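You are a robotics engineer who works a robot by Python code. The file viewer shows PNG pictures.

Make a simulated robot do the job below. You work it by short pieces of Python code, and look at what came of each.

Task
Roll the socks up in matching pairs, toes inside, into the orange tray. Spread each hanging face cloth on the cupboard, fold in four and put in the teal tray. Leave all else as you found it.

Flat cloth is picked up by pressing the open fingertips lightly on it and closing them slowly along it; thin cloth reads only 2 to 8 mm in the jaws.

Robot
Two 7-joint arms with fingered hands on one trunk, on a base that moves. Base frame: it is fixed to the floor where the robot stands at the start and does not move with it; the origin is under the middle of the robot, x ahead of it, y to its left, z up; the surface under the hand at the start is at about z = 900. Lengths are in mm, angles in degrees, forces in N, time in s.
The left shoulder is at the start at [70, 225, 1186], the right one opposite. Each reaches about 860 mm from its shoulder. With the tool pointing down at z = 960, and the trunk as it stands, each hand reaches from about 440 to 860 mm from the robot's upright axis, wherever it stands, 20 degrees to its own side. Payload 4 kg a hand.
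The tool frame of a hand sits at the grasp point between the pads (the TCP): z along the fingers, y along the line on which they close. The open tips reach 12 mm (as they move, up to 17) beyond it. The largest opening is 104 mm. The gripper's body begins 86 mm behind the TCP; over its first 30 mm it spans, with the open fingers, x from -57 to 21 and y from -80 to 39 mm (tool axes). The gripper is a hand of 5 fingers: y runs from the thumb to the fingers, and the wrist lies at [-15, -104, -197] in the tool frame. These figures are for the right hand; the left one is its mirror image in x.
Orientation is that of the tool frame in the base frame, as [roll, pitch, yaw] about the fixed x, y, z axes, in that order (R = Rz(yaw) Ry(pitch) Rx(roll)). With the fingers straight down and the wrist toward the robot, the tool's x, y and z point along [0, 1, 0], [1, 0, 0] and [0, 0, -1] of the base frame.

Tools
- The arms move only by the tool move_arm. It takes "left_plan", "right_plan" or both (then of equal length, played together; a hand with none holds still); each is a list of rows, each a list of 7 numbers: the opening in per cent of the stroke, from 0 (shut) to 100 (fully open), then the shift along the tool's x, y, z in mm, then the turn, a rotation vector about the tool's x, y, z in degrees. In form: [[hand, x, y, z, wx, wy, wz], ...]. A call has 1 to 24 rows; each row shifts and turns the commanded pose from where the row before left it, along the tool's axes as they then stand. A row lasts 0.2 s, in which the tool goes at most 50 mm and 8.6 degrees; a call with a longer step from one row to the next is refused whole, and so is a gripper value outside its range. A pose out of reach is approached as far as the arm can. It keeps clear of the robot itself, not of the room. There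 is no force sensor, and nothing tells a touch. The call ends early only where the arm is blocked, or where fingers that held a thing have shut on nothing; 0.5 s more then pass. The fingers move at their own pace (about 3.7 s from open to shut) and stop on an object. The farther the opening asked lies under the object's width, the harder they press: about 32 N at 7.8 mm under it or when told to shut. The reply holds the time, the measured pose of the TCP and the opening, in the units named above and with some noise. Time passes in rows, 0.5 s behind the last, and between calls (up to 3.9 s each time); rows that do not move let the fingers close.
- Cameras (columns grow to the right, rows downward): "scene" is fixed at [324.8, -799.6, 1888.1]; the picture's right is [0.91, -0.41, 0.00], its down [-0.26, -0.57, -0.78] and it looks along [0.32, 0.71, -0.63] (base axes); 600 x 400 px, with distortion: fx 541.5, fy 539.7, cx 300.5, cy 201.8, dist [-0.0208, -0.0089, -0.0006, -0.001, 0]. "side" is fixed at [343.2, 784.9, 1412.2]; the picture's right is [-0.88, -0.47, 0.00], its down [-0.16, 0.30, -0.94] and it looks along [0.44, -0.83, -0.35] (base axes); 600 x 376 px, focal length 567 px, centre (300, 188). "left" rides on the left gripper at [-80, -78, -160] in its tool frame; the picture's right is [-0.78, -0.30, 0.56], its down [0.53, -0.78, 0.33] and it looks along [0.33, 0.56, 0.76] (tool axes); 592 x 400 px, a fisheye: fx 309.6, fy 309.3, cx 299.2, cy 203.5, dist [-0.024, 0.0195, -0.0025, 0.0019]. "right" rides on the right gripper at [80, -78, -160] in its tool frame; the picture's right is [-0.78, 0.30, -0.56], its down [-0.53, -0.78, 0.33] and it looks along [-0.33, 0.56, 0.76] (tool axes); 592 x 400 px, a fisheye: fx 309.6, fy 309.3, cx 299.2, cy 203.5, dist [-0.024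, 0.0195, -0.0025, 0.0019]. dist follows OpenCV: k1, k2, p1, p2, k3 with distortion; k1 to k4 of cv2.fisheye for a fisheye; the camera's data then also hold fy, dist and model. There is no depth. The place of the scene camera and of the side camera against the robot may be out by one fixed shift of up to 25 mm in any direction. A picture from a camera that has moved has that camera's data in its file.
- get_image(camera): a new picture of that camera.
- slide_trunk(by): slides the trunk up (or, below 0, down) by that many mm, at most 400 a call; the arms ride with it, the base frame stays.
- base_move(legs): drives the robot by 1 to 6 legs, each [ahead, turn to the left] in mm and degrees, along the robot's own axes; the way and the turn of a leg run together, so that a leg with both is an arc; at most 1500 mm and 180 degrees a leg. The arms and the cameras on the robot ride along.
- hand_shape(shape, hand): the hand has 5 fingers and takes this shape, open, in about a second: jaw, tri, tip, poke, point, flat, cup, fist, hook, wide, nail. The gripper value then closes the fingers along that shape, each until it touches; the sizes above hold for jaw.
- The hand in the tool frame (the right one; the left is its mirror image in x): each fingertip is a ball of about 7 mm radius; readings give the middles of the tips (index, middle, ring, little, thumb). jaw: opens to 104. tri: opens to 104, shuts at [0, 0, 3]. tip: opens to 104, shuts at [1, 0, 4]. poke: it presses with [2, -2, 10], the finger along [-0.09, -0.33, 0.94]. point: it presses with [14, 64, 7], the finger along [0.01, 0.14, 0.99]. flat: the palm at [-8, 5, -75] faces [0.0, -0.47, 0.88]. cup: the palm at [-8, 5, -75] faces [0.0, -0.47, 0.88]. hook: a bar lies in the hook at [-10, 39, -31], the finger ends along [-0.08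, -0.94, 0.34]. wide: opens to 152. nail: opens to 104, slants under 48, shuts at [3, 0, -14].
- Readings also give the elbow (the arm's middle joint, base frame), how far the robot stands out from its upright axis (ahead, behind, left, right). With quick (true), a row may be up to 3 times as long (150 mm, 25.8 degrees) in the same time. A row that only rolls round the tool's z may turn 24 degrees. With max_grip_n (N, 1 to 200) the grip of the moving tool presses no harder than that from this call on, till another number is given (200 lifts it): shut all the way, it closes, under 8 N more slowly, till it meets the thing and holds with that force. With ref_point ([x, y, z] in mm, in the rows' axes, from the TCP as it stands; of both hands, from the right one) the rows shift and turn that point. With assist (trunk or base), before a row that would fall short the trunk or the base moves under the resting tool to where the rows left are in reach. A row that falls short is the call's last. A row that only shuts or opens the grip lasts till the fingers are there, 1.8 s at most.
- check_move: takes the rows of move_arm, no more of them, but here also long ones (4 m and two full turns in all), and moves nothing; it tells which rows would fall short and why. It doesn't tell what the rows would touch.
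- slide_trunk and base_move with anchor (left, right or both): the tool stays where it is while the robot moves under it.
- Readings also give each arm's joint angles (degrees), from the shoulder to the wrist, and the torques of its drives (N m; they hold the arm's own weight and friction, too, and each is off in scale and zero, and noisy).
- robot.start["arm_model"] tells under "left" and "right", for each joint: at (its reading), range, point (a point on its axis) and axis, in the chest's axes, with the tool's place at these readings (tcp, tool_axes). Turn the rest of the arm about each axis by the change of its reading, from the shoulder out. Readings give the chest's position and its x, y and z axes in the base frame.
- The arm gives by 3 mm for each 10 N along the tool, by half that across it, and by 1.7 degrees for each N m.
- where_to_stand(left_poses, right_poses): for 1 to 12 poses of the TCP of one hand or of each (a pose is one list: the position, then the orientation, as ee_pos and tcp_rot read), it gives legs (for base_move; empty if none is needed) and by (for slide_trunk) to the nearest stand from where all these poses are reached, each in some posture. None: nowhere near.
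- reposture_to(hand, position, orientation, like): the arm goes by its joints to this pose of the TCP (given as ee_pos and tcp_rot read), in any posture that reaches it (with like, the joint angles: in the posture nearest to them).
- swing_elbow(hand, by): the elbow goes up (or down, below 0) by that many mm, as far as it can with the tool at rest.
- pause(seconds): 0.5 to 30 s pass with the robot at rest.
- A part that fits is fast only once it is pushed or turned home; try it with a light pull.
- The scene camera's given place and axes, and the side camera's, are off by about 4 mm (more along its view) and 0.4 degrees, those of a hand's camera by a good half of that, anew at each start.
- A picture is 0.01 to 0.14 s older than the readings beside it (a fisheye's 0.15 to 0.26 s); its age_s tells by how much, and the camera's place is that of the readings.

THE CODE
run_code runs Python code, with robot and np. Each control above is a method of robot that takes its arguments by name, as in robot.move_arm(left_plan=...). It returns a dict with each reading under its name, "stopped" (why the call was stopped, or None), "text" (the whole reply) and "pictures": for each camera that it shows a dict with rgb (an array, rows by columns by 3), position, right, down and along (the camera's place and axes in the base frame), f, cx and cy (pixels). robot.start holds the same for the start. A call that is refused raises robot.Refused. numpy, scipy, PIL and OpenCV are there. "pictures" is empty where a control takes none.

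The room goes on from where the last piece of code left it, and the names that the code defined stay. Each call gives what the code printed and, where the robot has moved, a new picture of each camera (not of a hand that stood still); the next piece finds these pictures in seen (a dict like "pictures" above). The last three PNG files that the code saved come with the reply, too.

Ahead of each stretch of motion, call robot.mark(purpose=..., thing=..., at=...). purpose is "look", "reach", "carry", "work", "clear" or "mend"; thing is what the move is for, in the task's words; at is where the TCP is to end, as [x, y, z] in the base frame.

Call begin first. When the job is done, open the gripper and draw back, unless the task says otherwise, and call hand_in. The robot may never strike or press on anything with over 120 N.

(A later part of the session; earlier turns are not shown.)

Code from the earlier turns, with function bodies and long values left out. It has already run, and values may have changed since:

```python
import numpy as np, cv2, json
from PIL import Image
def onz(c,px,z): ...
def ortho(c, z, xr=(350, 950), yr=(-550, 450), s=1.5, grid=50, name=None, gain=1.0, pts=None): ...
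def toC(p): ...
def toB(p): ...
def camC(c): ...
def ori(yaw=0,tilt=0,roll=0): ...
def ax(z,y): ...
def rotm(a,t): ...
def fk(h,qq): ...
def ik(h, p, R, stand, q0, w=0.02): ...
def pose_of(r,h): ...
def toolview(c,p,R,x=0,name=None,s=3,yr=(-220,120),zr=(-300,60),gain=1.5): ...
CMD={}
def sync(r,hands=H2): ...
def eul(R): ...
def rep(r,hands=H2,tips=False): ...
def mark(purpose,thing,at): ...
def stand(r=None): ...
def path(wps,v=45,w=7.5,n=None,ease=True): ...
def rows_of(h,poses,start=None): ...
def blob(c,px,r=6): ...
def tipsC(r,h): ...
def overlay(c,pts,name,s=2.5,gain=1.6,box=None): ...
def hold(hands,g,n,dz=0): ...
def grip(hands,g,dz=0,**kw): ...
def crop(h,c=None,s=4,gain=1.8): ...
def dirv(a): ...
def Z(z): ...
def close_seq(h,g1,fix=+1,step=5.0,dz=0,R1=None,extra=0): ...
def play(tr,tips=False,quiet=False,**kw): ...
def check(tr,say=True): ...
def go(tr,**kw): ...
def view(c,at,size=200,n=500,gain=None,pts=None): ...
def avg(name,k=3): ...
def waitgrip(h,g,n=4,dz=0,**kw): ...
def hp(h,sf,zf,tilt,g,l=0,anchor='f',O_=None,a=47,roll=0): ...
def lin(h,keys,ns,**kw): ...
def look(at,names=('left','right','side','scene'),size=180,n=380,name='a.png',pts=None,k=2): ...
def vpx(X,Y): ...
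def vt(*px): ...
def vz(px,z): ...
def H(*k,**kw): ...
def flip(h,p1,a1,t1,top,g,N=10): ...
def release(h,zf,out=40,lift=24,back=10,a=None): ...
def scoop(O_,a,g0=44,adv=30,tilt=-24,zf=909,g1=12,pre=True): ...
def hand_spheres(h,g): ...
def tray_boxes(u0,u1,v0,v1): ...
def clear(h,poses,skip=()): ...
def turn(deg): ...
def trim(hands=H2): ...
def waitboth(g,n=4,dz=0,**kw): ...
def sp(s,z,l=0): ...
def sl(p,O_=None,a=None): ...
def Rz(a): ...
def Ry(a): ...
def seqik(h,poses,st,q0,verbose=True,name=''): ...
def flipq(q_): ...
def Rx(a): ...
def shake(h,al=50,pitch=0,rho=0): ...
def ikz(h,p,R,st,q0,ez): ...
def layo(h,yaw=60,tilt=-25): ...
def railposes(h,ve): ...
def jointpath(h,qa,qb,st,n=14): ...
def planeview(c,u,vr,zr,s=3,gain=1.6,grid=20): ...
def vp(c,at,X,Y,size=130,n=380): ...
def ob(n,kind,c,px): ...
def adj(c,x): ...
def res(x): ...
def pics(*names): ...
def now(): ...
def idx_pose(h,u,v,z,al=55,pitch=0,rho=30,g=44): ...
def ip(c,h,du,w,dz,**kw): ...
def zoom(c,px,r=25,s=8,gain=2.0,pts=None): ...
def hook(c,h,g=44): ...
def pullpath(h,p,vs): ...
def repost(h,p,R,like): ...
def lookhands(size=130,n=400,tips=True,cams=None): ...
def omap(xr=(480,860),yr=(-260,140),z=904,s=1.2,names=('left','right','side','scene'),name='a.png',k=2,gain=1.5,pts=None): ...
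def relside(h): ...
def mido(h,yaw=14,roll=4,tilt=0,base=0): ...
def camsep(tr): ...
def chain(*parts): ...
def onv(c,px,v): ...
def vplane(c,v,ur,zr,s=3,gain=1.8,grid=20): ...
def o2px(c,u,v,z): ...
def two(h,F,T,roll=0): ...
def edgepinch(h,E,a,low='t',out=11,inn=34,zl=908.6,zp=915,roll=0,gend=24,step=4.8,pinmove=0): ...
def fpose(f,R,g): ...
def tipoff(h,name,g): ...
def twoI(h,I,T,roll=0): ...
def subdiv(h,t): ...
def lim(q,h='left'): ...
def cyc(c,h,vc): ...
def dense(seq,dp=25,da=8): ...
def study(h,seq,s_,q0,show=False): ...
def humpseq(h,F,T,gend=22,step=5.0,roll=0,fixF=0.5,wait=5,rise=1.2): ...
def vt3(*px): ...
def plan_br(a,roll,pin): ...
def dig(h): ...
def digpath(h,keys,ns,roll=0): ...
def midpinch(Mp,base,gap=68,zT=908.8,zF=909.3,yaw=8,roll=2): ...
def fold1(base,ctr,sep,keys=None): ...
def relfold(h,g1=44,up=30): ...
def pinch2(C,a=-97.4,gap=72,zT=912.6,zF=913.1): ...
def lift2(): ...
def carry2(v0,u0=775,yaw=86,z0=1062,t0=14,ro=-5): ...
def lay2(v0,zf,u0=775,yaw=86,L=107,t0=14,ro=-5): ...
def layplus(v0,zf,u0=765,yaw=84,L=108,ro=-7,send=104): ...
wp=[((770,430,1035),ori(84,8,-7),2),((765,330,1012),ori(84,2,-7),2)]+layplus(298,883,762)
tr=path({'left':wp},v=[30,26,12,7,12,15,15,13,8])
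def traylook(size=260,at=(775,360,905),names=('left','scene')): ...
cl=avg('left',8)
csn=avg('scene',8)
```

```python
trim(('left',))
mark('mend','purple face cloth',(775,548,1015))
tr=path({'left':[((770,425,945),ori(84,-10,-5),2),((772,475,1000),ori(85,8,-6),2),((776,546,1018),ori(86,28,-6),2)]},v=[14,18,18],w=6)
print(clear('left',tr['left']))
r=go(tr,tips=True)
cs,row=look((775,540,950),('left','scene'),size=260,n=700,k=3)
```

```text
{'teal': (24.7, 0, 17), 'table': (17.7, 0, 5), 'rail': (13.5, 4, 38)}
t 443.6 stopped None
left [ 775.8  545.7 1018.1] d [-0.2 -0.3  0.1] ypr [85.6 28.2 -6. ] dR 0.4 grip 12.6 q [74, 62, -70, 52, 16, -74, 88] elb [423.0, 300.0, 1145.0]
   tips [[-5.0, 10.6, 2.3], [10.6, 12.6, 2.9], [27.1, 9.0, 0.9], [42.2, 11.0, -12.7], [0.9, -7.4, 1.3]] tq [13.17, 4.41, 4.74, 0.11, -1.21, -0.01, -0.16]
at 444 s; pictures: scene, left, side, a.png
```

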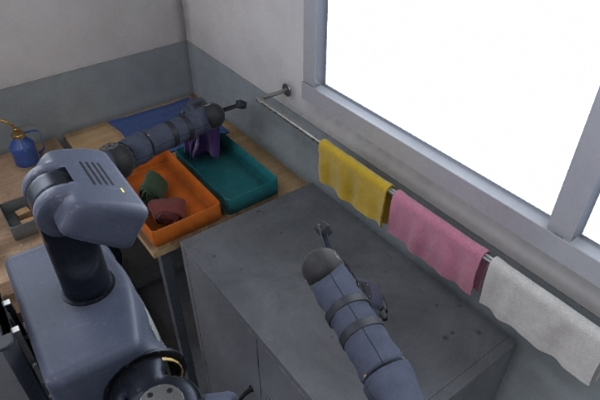

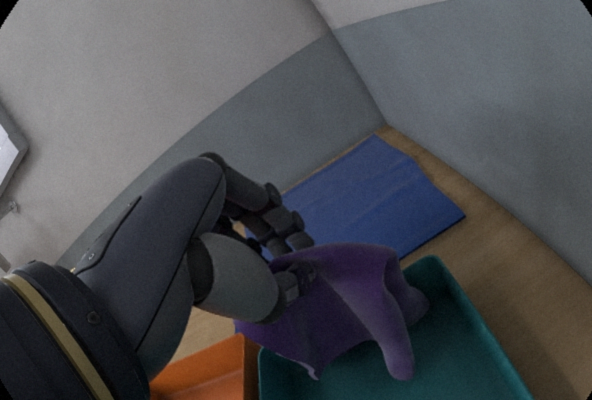

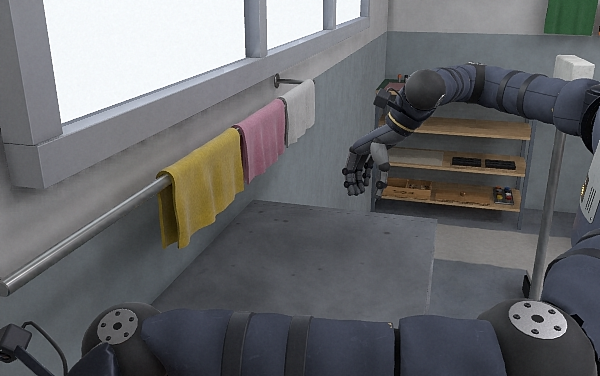

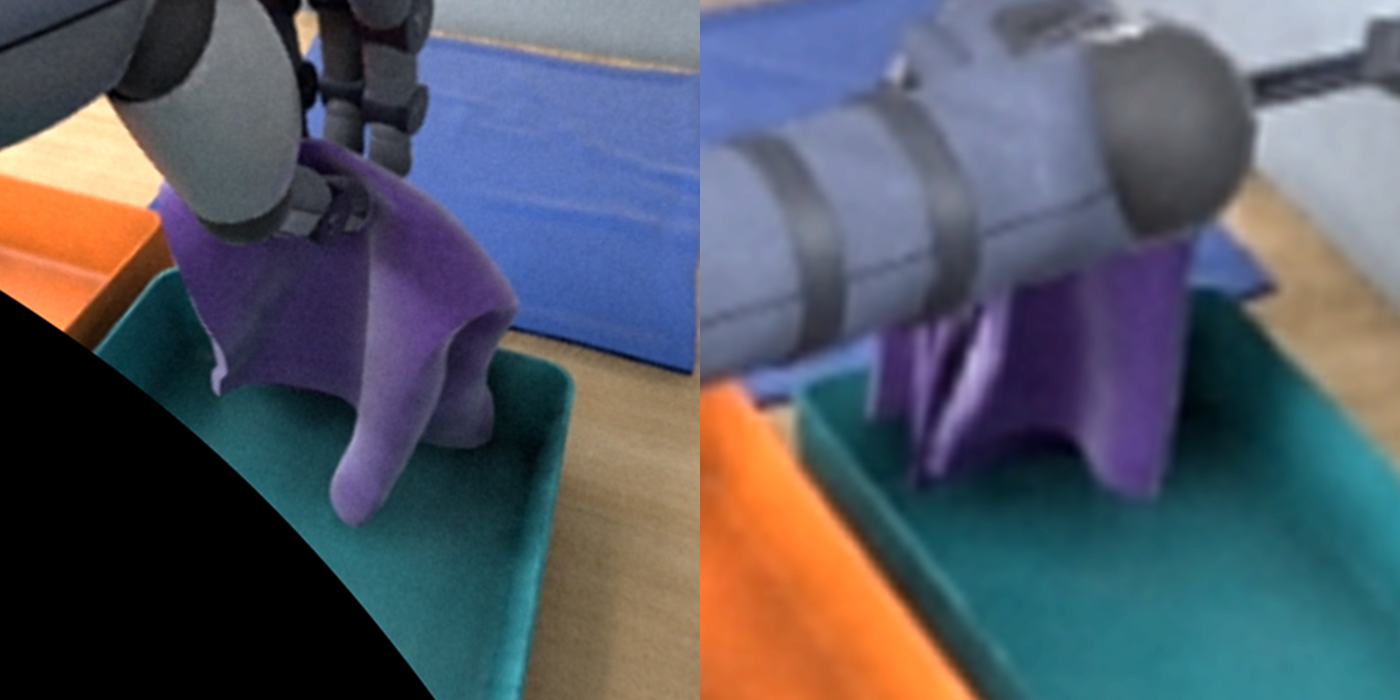

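```python
print('A',vt3((355,525),(1140,497)))
print('B',vt3((220,394),(925,484)))
print('mid',vt3((280,384),(1030,432)))
for z in (900,915): print('C',onz(*vpx(478,447),z).round())
```

```text
A (array([792.7, 496.3, 905.4]), [0.9, 0.9])
B (array([719.7, 529.4, 911.3]), [0.4, 0.4])
mid (array([754.7, 521.5, 934.4]), [5.2, 5.2])
C [829. 549. 900.]
C [829. 539. 915.]
at 444 s; pictures: none, as the robot has not moved
```

```python
wp=[((777,545,993),ori(87,28,-5),2),((778,490,989),ori(88,28,-5),2),((779,450,978),ori(89,28,-4),2),((780,412,950),ori(90,28,-3),2),((780,384,922),ori(90,26,-2),2),((780,350,914),ori(90,18,-2),2),((780,322,912),ori(90,10,-2),2)]
tr=path({'left':wp},v=[9,12,14,15,14,12,10],w=5)
print(clear('left',tr['left']))
mark('mend','purple face cloth',wp[-1][0])
cl_=clear('left',tr['left']);assert min(v[0] for v in cl_.values())>5
r=go(tr,tips=True)
cs=traylook()
```

```text
{'table': (16.9, 22, 20), 'rail': (29.5, 6, 38)}
t 449.1 stopped None
left [779.5 321.8 912.2] d [-0.5 -0.2  0.2] ypr [89.9 10.2 -2. ] dR 0.2 grip 12.6 q [64, 51, -64, 70, 27, -101, 104] elb [456.0, 262.0, 1098.0]
   tips [[-5.0, 10.6, 2.3], [11.0, 11.7, 3.5], [26.5, 8.1, 1.2], [42.2, 11.0, -12.7], [1.2, -7.9, 0.6]] tq [15.29, 3.05, 4.98, -0.06, -0.9, -0.32, -0.21]
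at 449 s; pictures: scene, left, side, a.png, b.png
```

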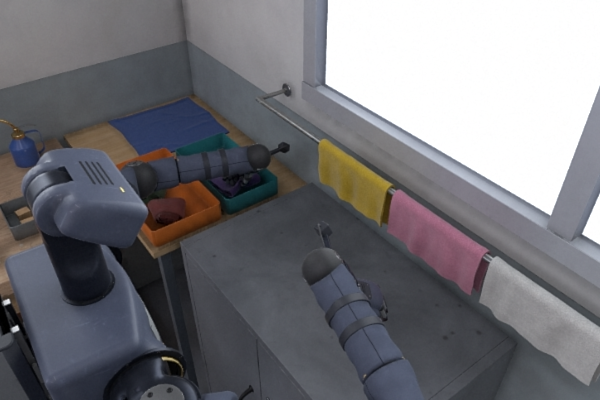

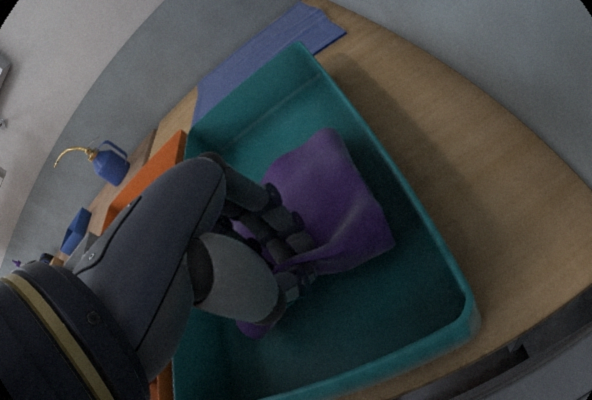

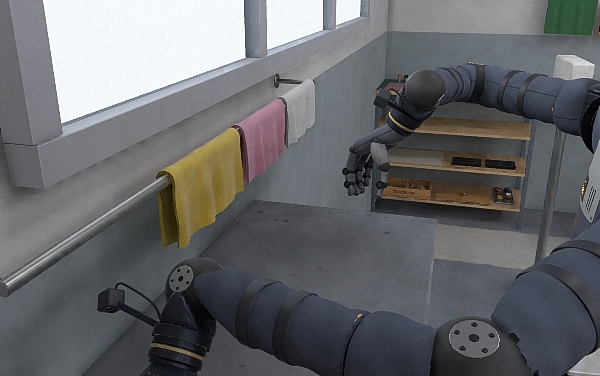

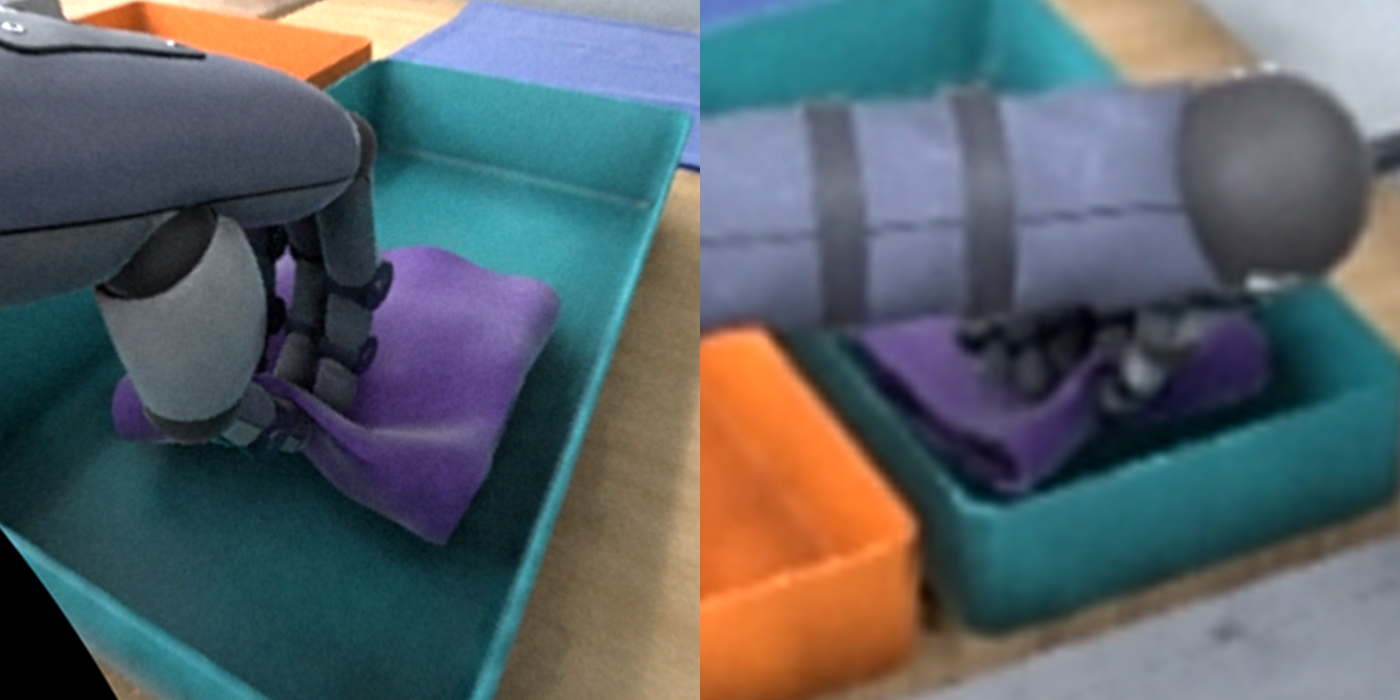

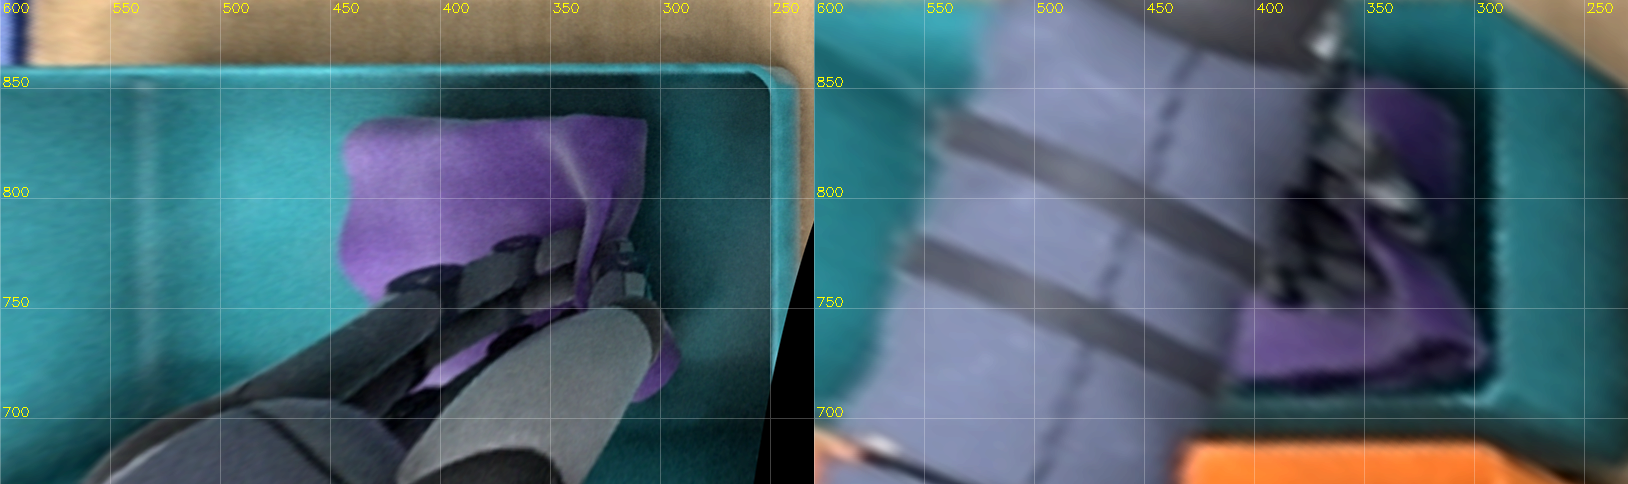

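```python
p,R,g=CMD['left']
t0=path({'left':[((780,306,911),ori(90,4,-2),2)]},v=8,w=4)['left']
F0=t0[-1][0]+t0[-1][1]@np.array([0,12,3.8]);print(F0)
t=[]
for gg,dv_,dz,tl in [(14,0,-1,0),(19,0,-1.5,-4),(24,0,-1.5,-8),(28,0,-1,-11),(30,2,4,-13),(32,6,16,-13),(34,12,36,-10),(36,20,60,-4)]:
    t.append(fpose(F0+np.array([0,dv_,dz]),ori(90-max(0,dz)/5,tl,-2-max(0,dz)/10),gg))
t=subdiv('left',t0+t)
print(clear('left',t))
```

```text
[780.13261809 318.23568173 908.04864351]
{'teal': (23.7, 7, 20), 'table': (15.5, 6, 5), 'rail': (6.6, 10, 38)}
at 449 s; pictures: none, as the robot has not moved
```

```python
t=[]
for gg,du,dv_,dz,yw,tl,ro in [(14,0,0,-1,90,0,-2),(19,0,0,-1.5,90,-4,-2),(24,0,0,-1.5,90,-8,-2),(28,0,0,-1,90,-11,-2),(30,0,3,5,88,-12,-4),(32,-3,8,18,85,-12,-7),(34,-10,14,38,80,-10,-11),(38,-24,18,60,74,-7,-16),(42,-36,16,76,68,-4,-20)]:
    t.append(fpose(F0+np.array([du,dv_,dz]),ori(yw,tl,ro),gg))
t=subdiv('left',t0+t)
cl_=clear('left',t);print(cl_);assert min(v[0] for v in cl_.values())>12
mark('clear','purple face cloth',t[-1][0])
r=go({'left':t})
cs=traylook(at=(775,350,900))
```

```text
{'teal': (23.7, 7, 20), 'table': (15.5, 6, 5), 'rail': (17.6, 9, 38)}
t 452.3 stopped None
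left [732.5 309.1 989.4] d [-0.1  0.  -0.2] ypr [ 67.6  -3.8 -19.9] dR 0.4 grip 40.0 q [53, 80, -50, 100, 51, -77, 98] elb [324.0, 343.0, 1153.0]
at 452 s; pictures: scene, left, side, a.png, b.png
```

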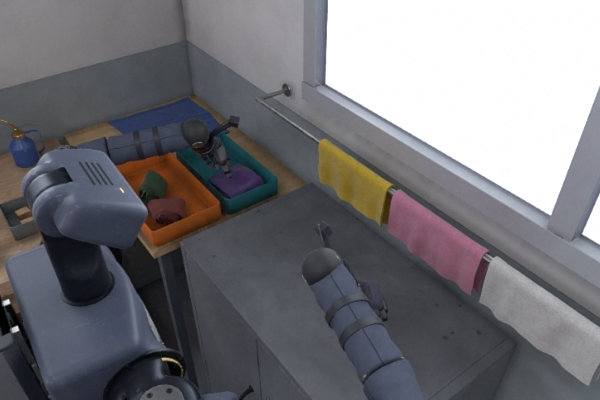

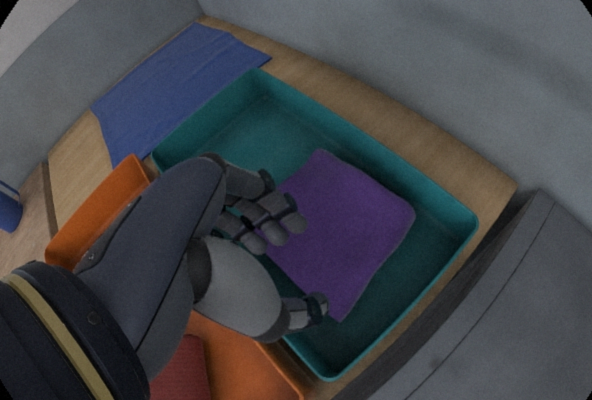

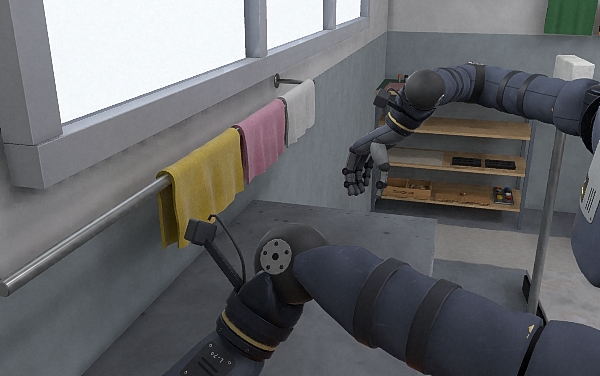

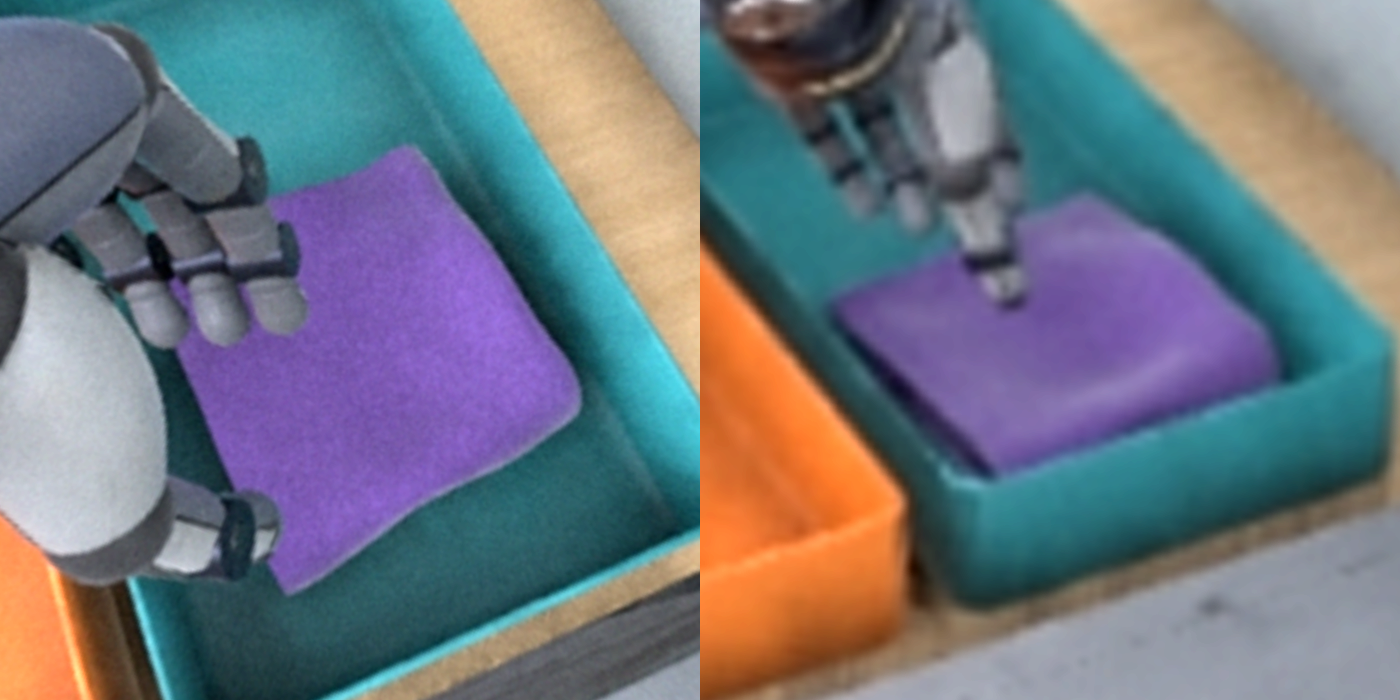

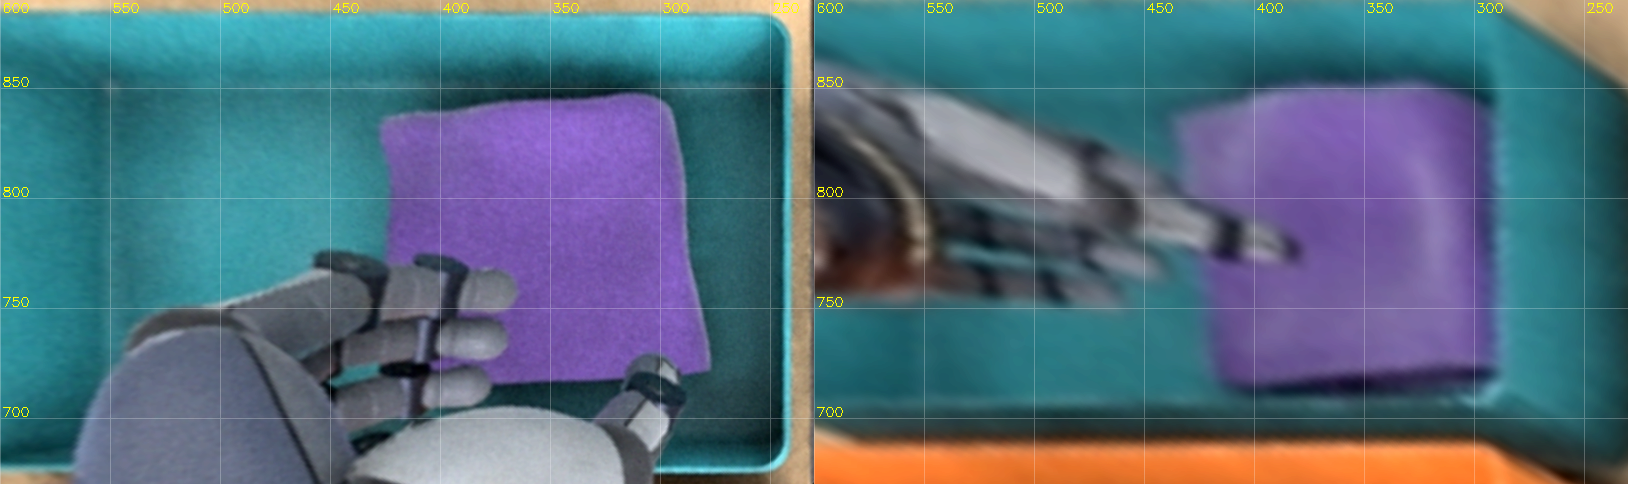

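```python
cs,row=look((750,365,900),('scene','left'),size=150,n=900,name=None,k=10)
g_=np.clip((row/255.)**0.65*270,0,255).astype(np.uint8);Image.fromarray(g_).save('a.png')
```

```text
at 452 s; pictures: a.png
```

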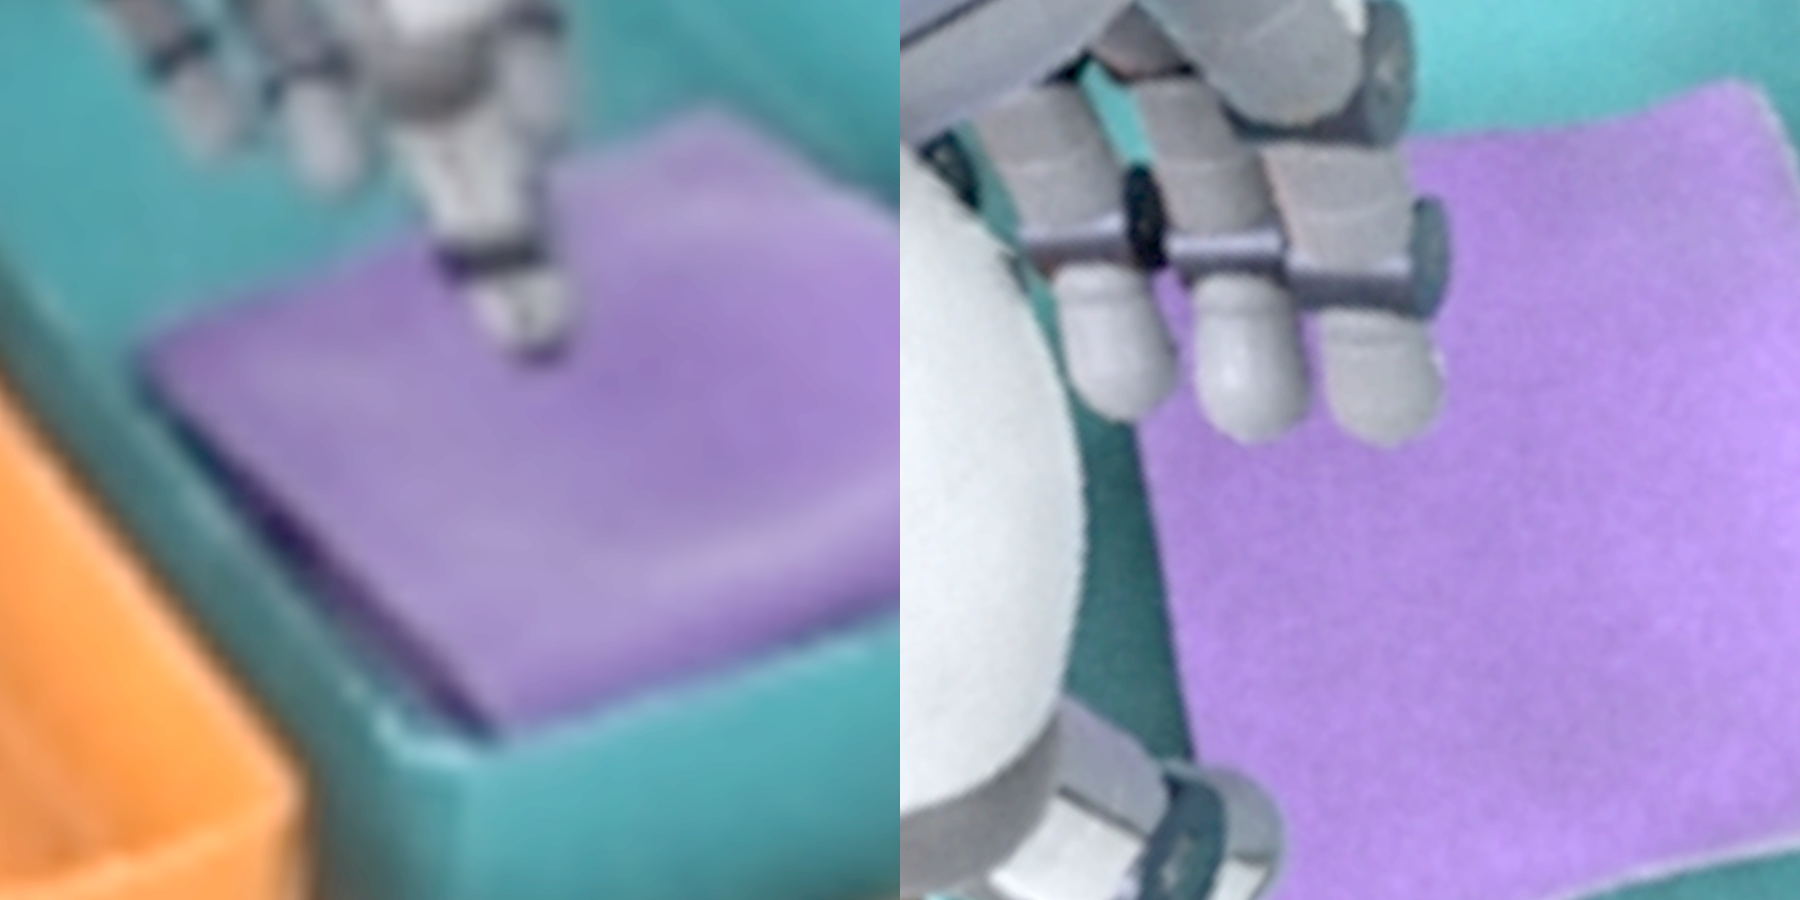

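```python
cs,row=look((778,350,902),('scene','left'),size=210,n=900,name=None,k=10)
g_=np.clip((row/255.)**0.8*260,0,255).astype(np.uint8);Image.fromarray(g_).save('a.png')
```

```text
at 452 s; pictures: a.png
```

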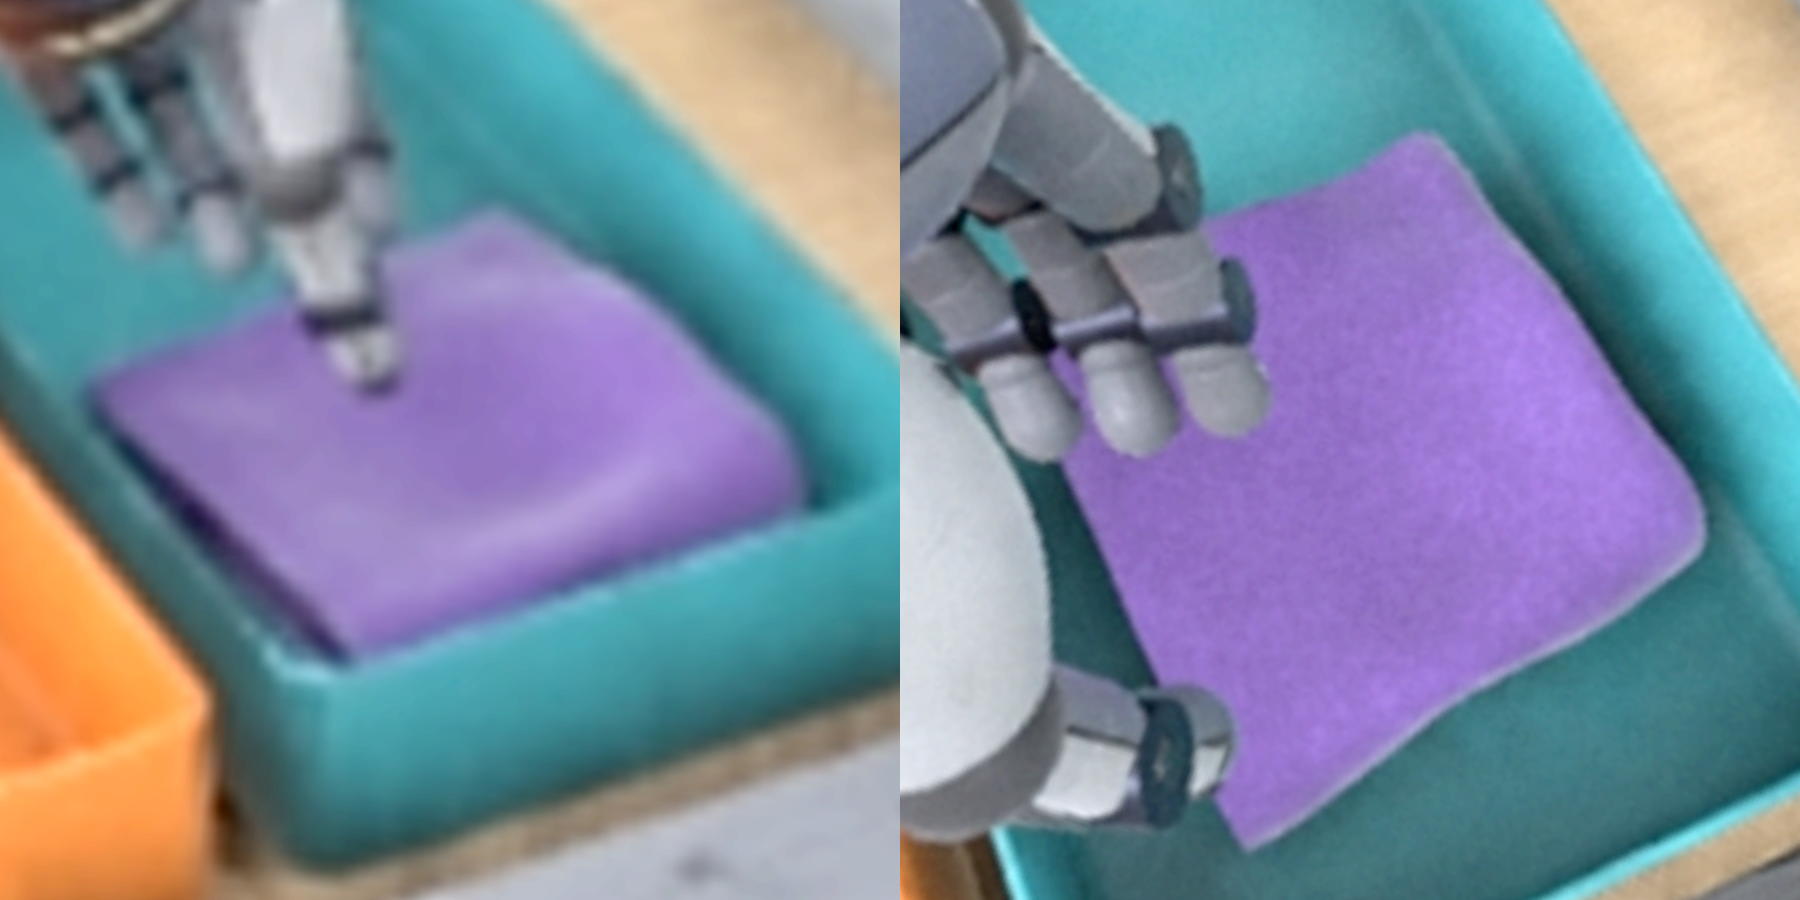

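```python
print('free far',vt3((497,210),(1422,135)))
print('spine far',vt3((790,450),(1698,530)))
print('spine near',vt3((350,655),(1250,846)))
print('bulge',vt3((625,280),(1555,280)))
for z in (895,900,905): print('free near',onz(*vpx(95,392),z).round())
```

```text
free far (array([827. , 417.1, 913.7]), [0.9, 0.9])
spine far (array([836.9, 296.1, 916.2]), [1.0, 1.0])
spine near (array([719.6, 278.3, 911. ]), [3.9, 3.9])
bulge (array([830.7, 358.9, 928.1]), [1.5, 1.5])
free near [719. 418. 895.]
free near [716. 412. 900.]
free near [713. 405. 905.]
at 452 s; pictures: none, as the robot has not moved
```

```python
trim(('left',))
Rp=ori(12,5,3)
tr=path({'left':[((790,350,965),ori(30,3,-4),14),((818,366,935),Rp,14),((818,366,912),Rp,14)]},v=[22,18,5],w=8)
print(clear('left',tr['left']))
mark('work','purple face cloth',(818,366,912))
r=go(tr,tips=True);print(tipsC(r,'left').round(1))
cs=traylook(at=(790,365,900),size=220)
```

```text
{'teal': (11.5, 15, 2), 'table': (17.2, 15, 20)}
t 456.0 stopped None
left [816.2 366.  914. ] d [-1.8 -0.   2. ] ypr [11.9  5.2  3.3] dR 0.4 grip 17.0 q [55, 65, -52, 65, 63, -48, 13] elb [387.0, 312.0, 1109.0]
   tips [[-6.3, 13.1, 3.7], [10.9, 14.2, 4.6], [26.4, 15.4, 0.0], [42.0, 16.5, -12.1], [-0.1, -15.4, 1.9]] tq [10.41, 6.91, 5.47, 0.77, -0.13, 0.65, -0.19]
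[[830.6 362.8 911.1]
 [828.1 379.9 911.3]
 [825.7 394.9 916.9]
 [822.5 409.5 929.9]
 [801.4 362.9 910.7]]
at 456 s; pictures: scene, left, side, a.png, b.png
```

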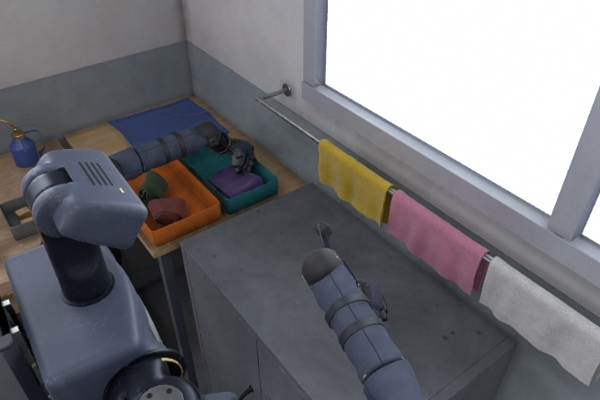

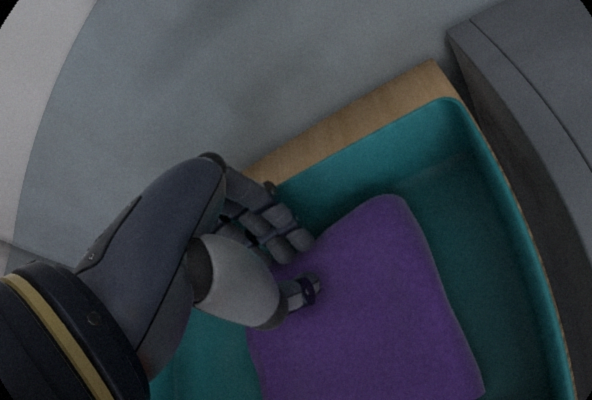

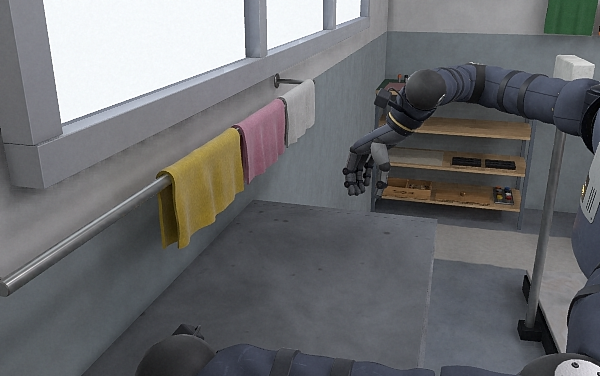

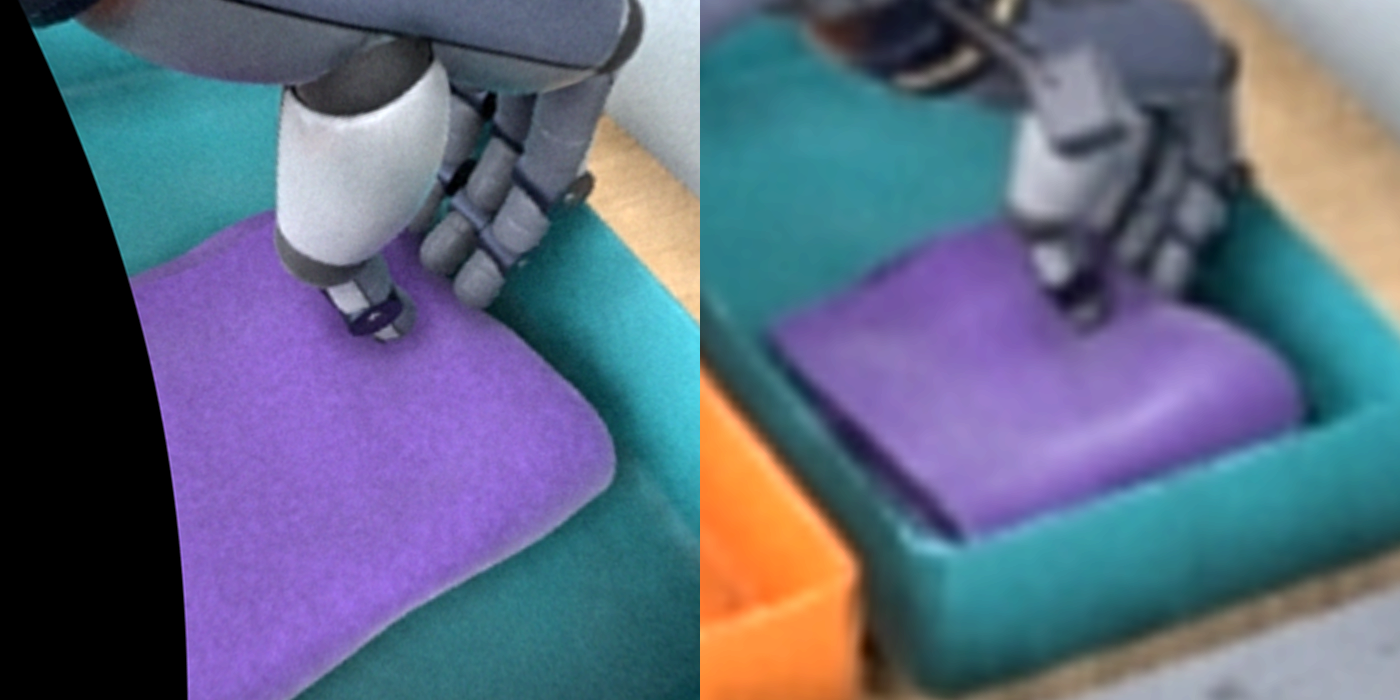

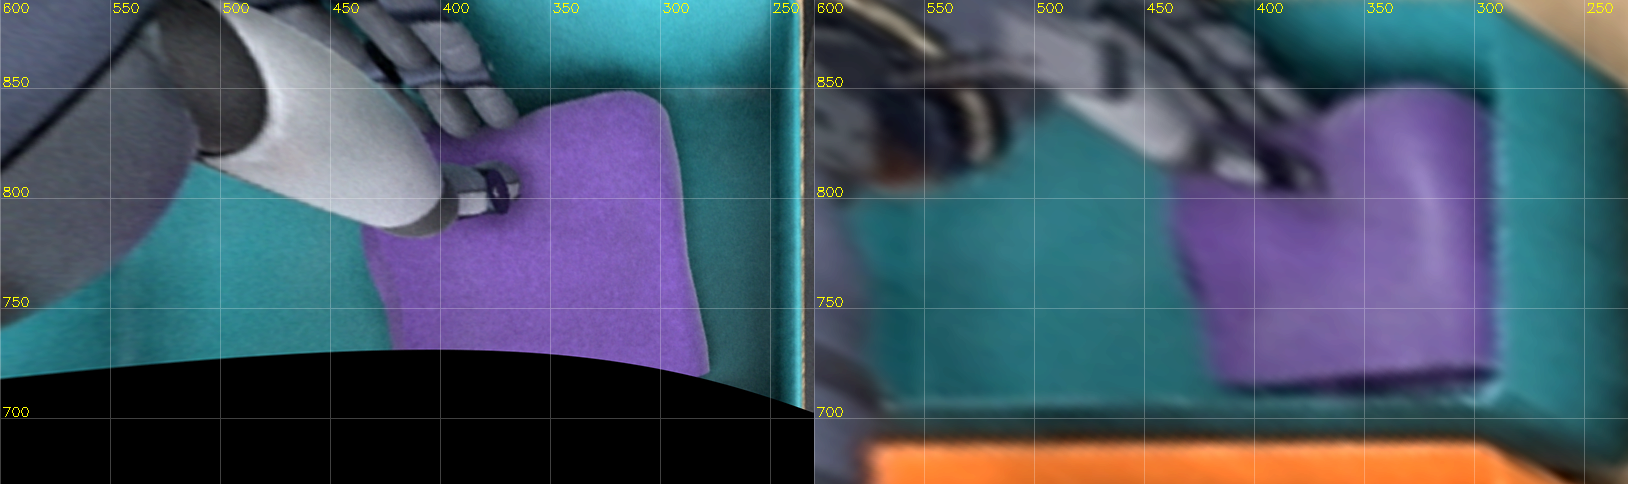

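```python
p,R,g=CMD['left']
r=play({'left':[(p+np.array([-4,0,0]),R,g),(p+np.array([-8,0,0]),R,g)]},tips=True);print(tipsC(r,'left').round(1))
r=play({'left':[(p+np.array([-8,0,-3]),R,g)]},tips=True);print(tipsC(r,'left').round(1))
cs=traylook(at=(790,365,900),size=220)
```

```text
t 456.9 stopped None
left [809.3 365.6 912.6] d [-0.7 -0.4  0.6] ypr [11.8  5.   3.3] dR 0.4 grip 11.5 q [54, 67, -51, 67, 63, -48, 14] elb [381.0, 316.0, 1111.0]
   tips [[-6.3, 10.5, 2.9], [11.5, 10.9, 3.3], [26.8, 7.6, 0.4], [42.1, 8.4, -11.8], [-0.9, -9.2, 2.0]] tq [11.2, 8.35, 5.57, 0.79, -0.32, 0.38, -0.21]
[[821.1 361.8 910.3]
 [817.8 379.3 910.9]
 [811.1 393.4 914.4]
 [807.8 407.6 927.5]
 [800.7 363.  909.8]]
t 457.5 stopped None
left [809.4 365.5 911. ] d [-0.6 -0.5  2. ] ypr [11.8  5.1  3.3] dR 0.4 grip 8.1 q [54, 67, -51, 67, 63, -48, 14] elb [381.0, 316.0, 1111.0]
   tips [[-5.4, 9.7, 4.2], [11.3, 9.4, 3.8], [26.8, 5.0, -0.5], [42.1, 8.4, -11.8], [-0.2, -9.1, 2.0]] tq [10.12, 7.47, 4.91, -0.11, -0.21, 0.35, -0.24]
[[820.3 362.5 907.4]
 [816.5 378.7 908.7]
 [808.6 392.7 913.5]
 [807.9 407.4 925.9]
 [800.7 363.6 908.2]]
at 458 s; pictures: scene, left, side, a.png, b.png
```

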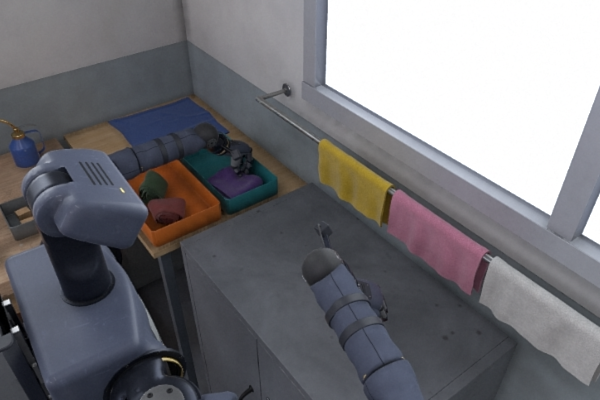

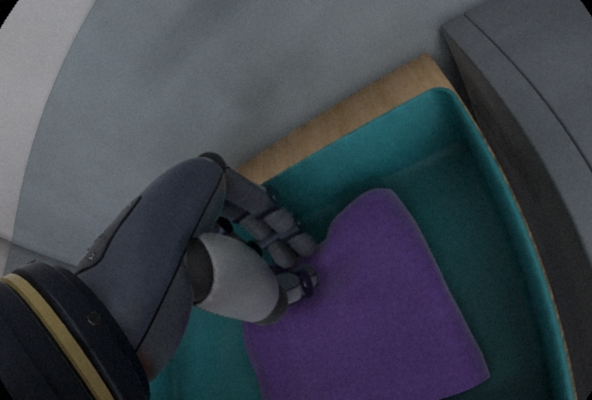

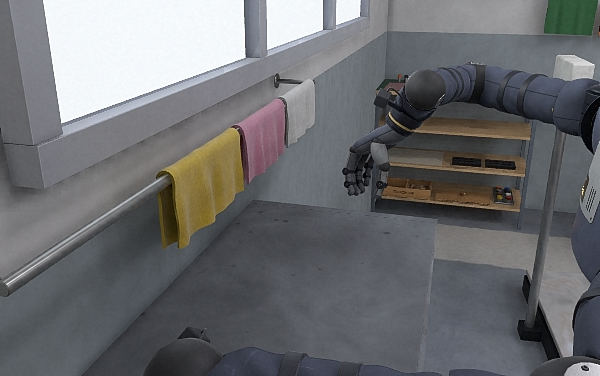

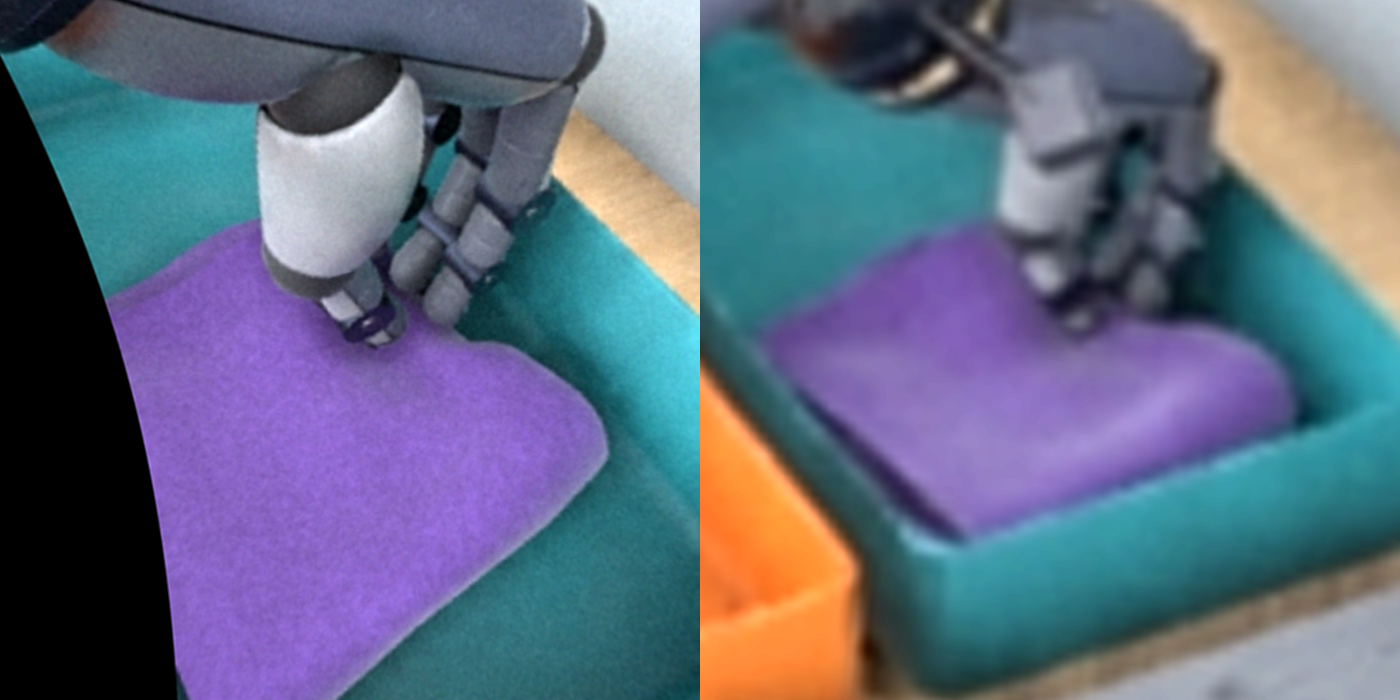

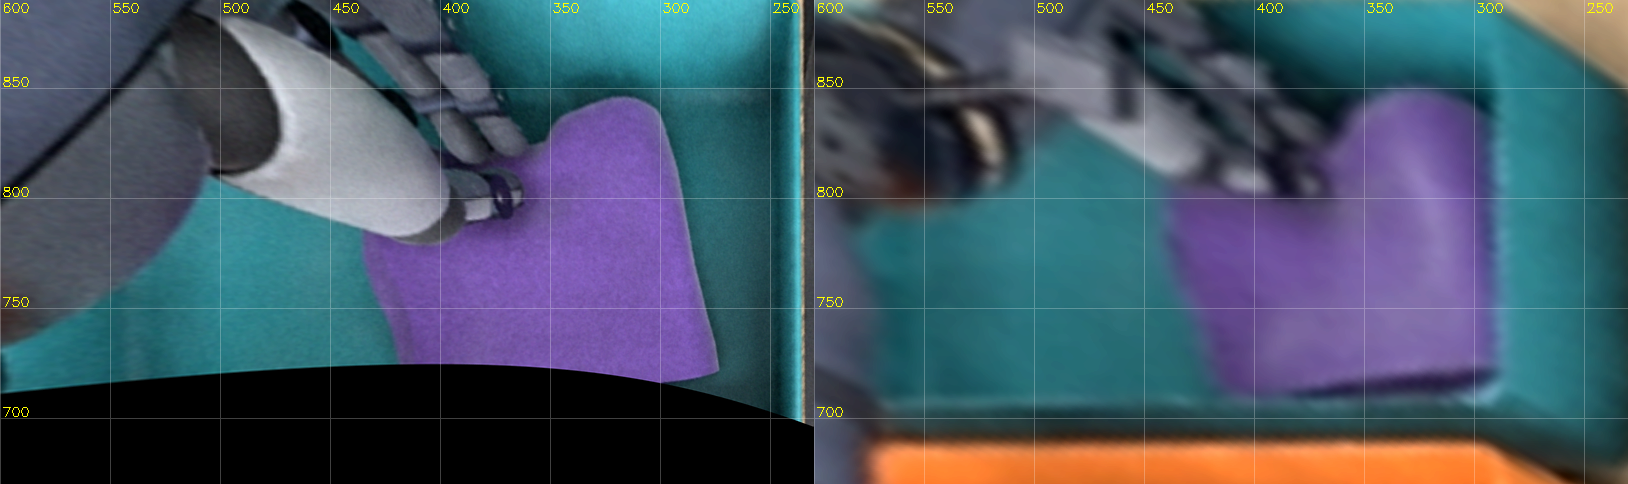

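```python
p,R,g=CMD['left']
tr=path({'left':[(p+Z(8),R,22),((800,358,932),R,22),((770,335,932),R,20),((765,332,909),R,20)]},v=[5,10,16,7])
r=go(tr,tips=True);print(tipsC(r,'left').round(1))
cs=traylook(at=(780,365,900),size=220)
```

```text
t 460.0 stopped None
left [764.2 332.3 910.4] d [-0.8  0.3  1.4] ypr [11.8  5.   3.3] dR 0.4 grip 21.8 q [49, 76, -55, 85, 59, -47, 29] elb [337.0, 337.0, 1133.0]
   tips [[-6.3, 16.7, 3.8], [11.3, 16.5, 3.5], [27.3, 16.9, -0.3], [41.7, 18.8, -11.8], [1.1, -18.0, 3.5]] tq [8.76, 7.96, 5.89, -0.25, -0.28, 0.37, -0.25]
[[782.1 329.8 907.7]
 [778.2 346.9 909. ]
 [774.9 362.4 913.7]
 [772.9 375.9 926.2]
 [746.7 329.9 905.4]]
at 460 s; pictures: scene, left, side, a.png, b.png
```

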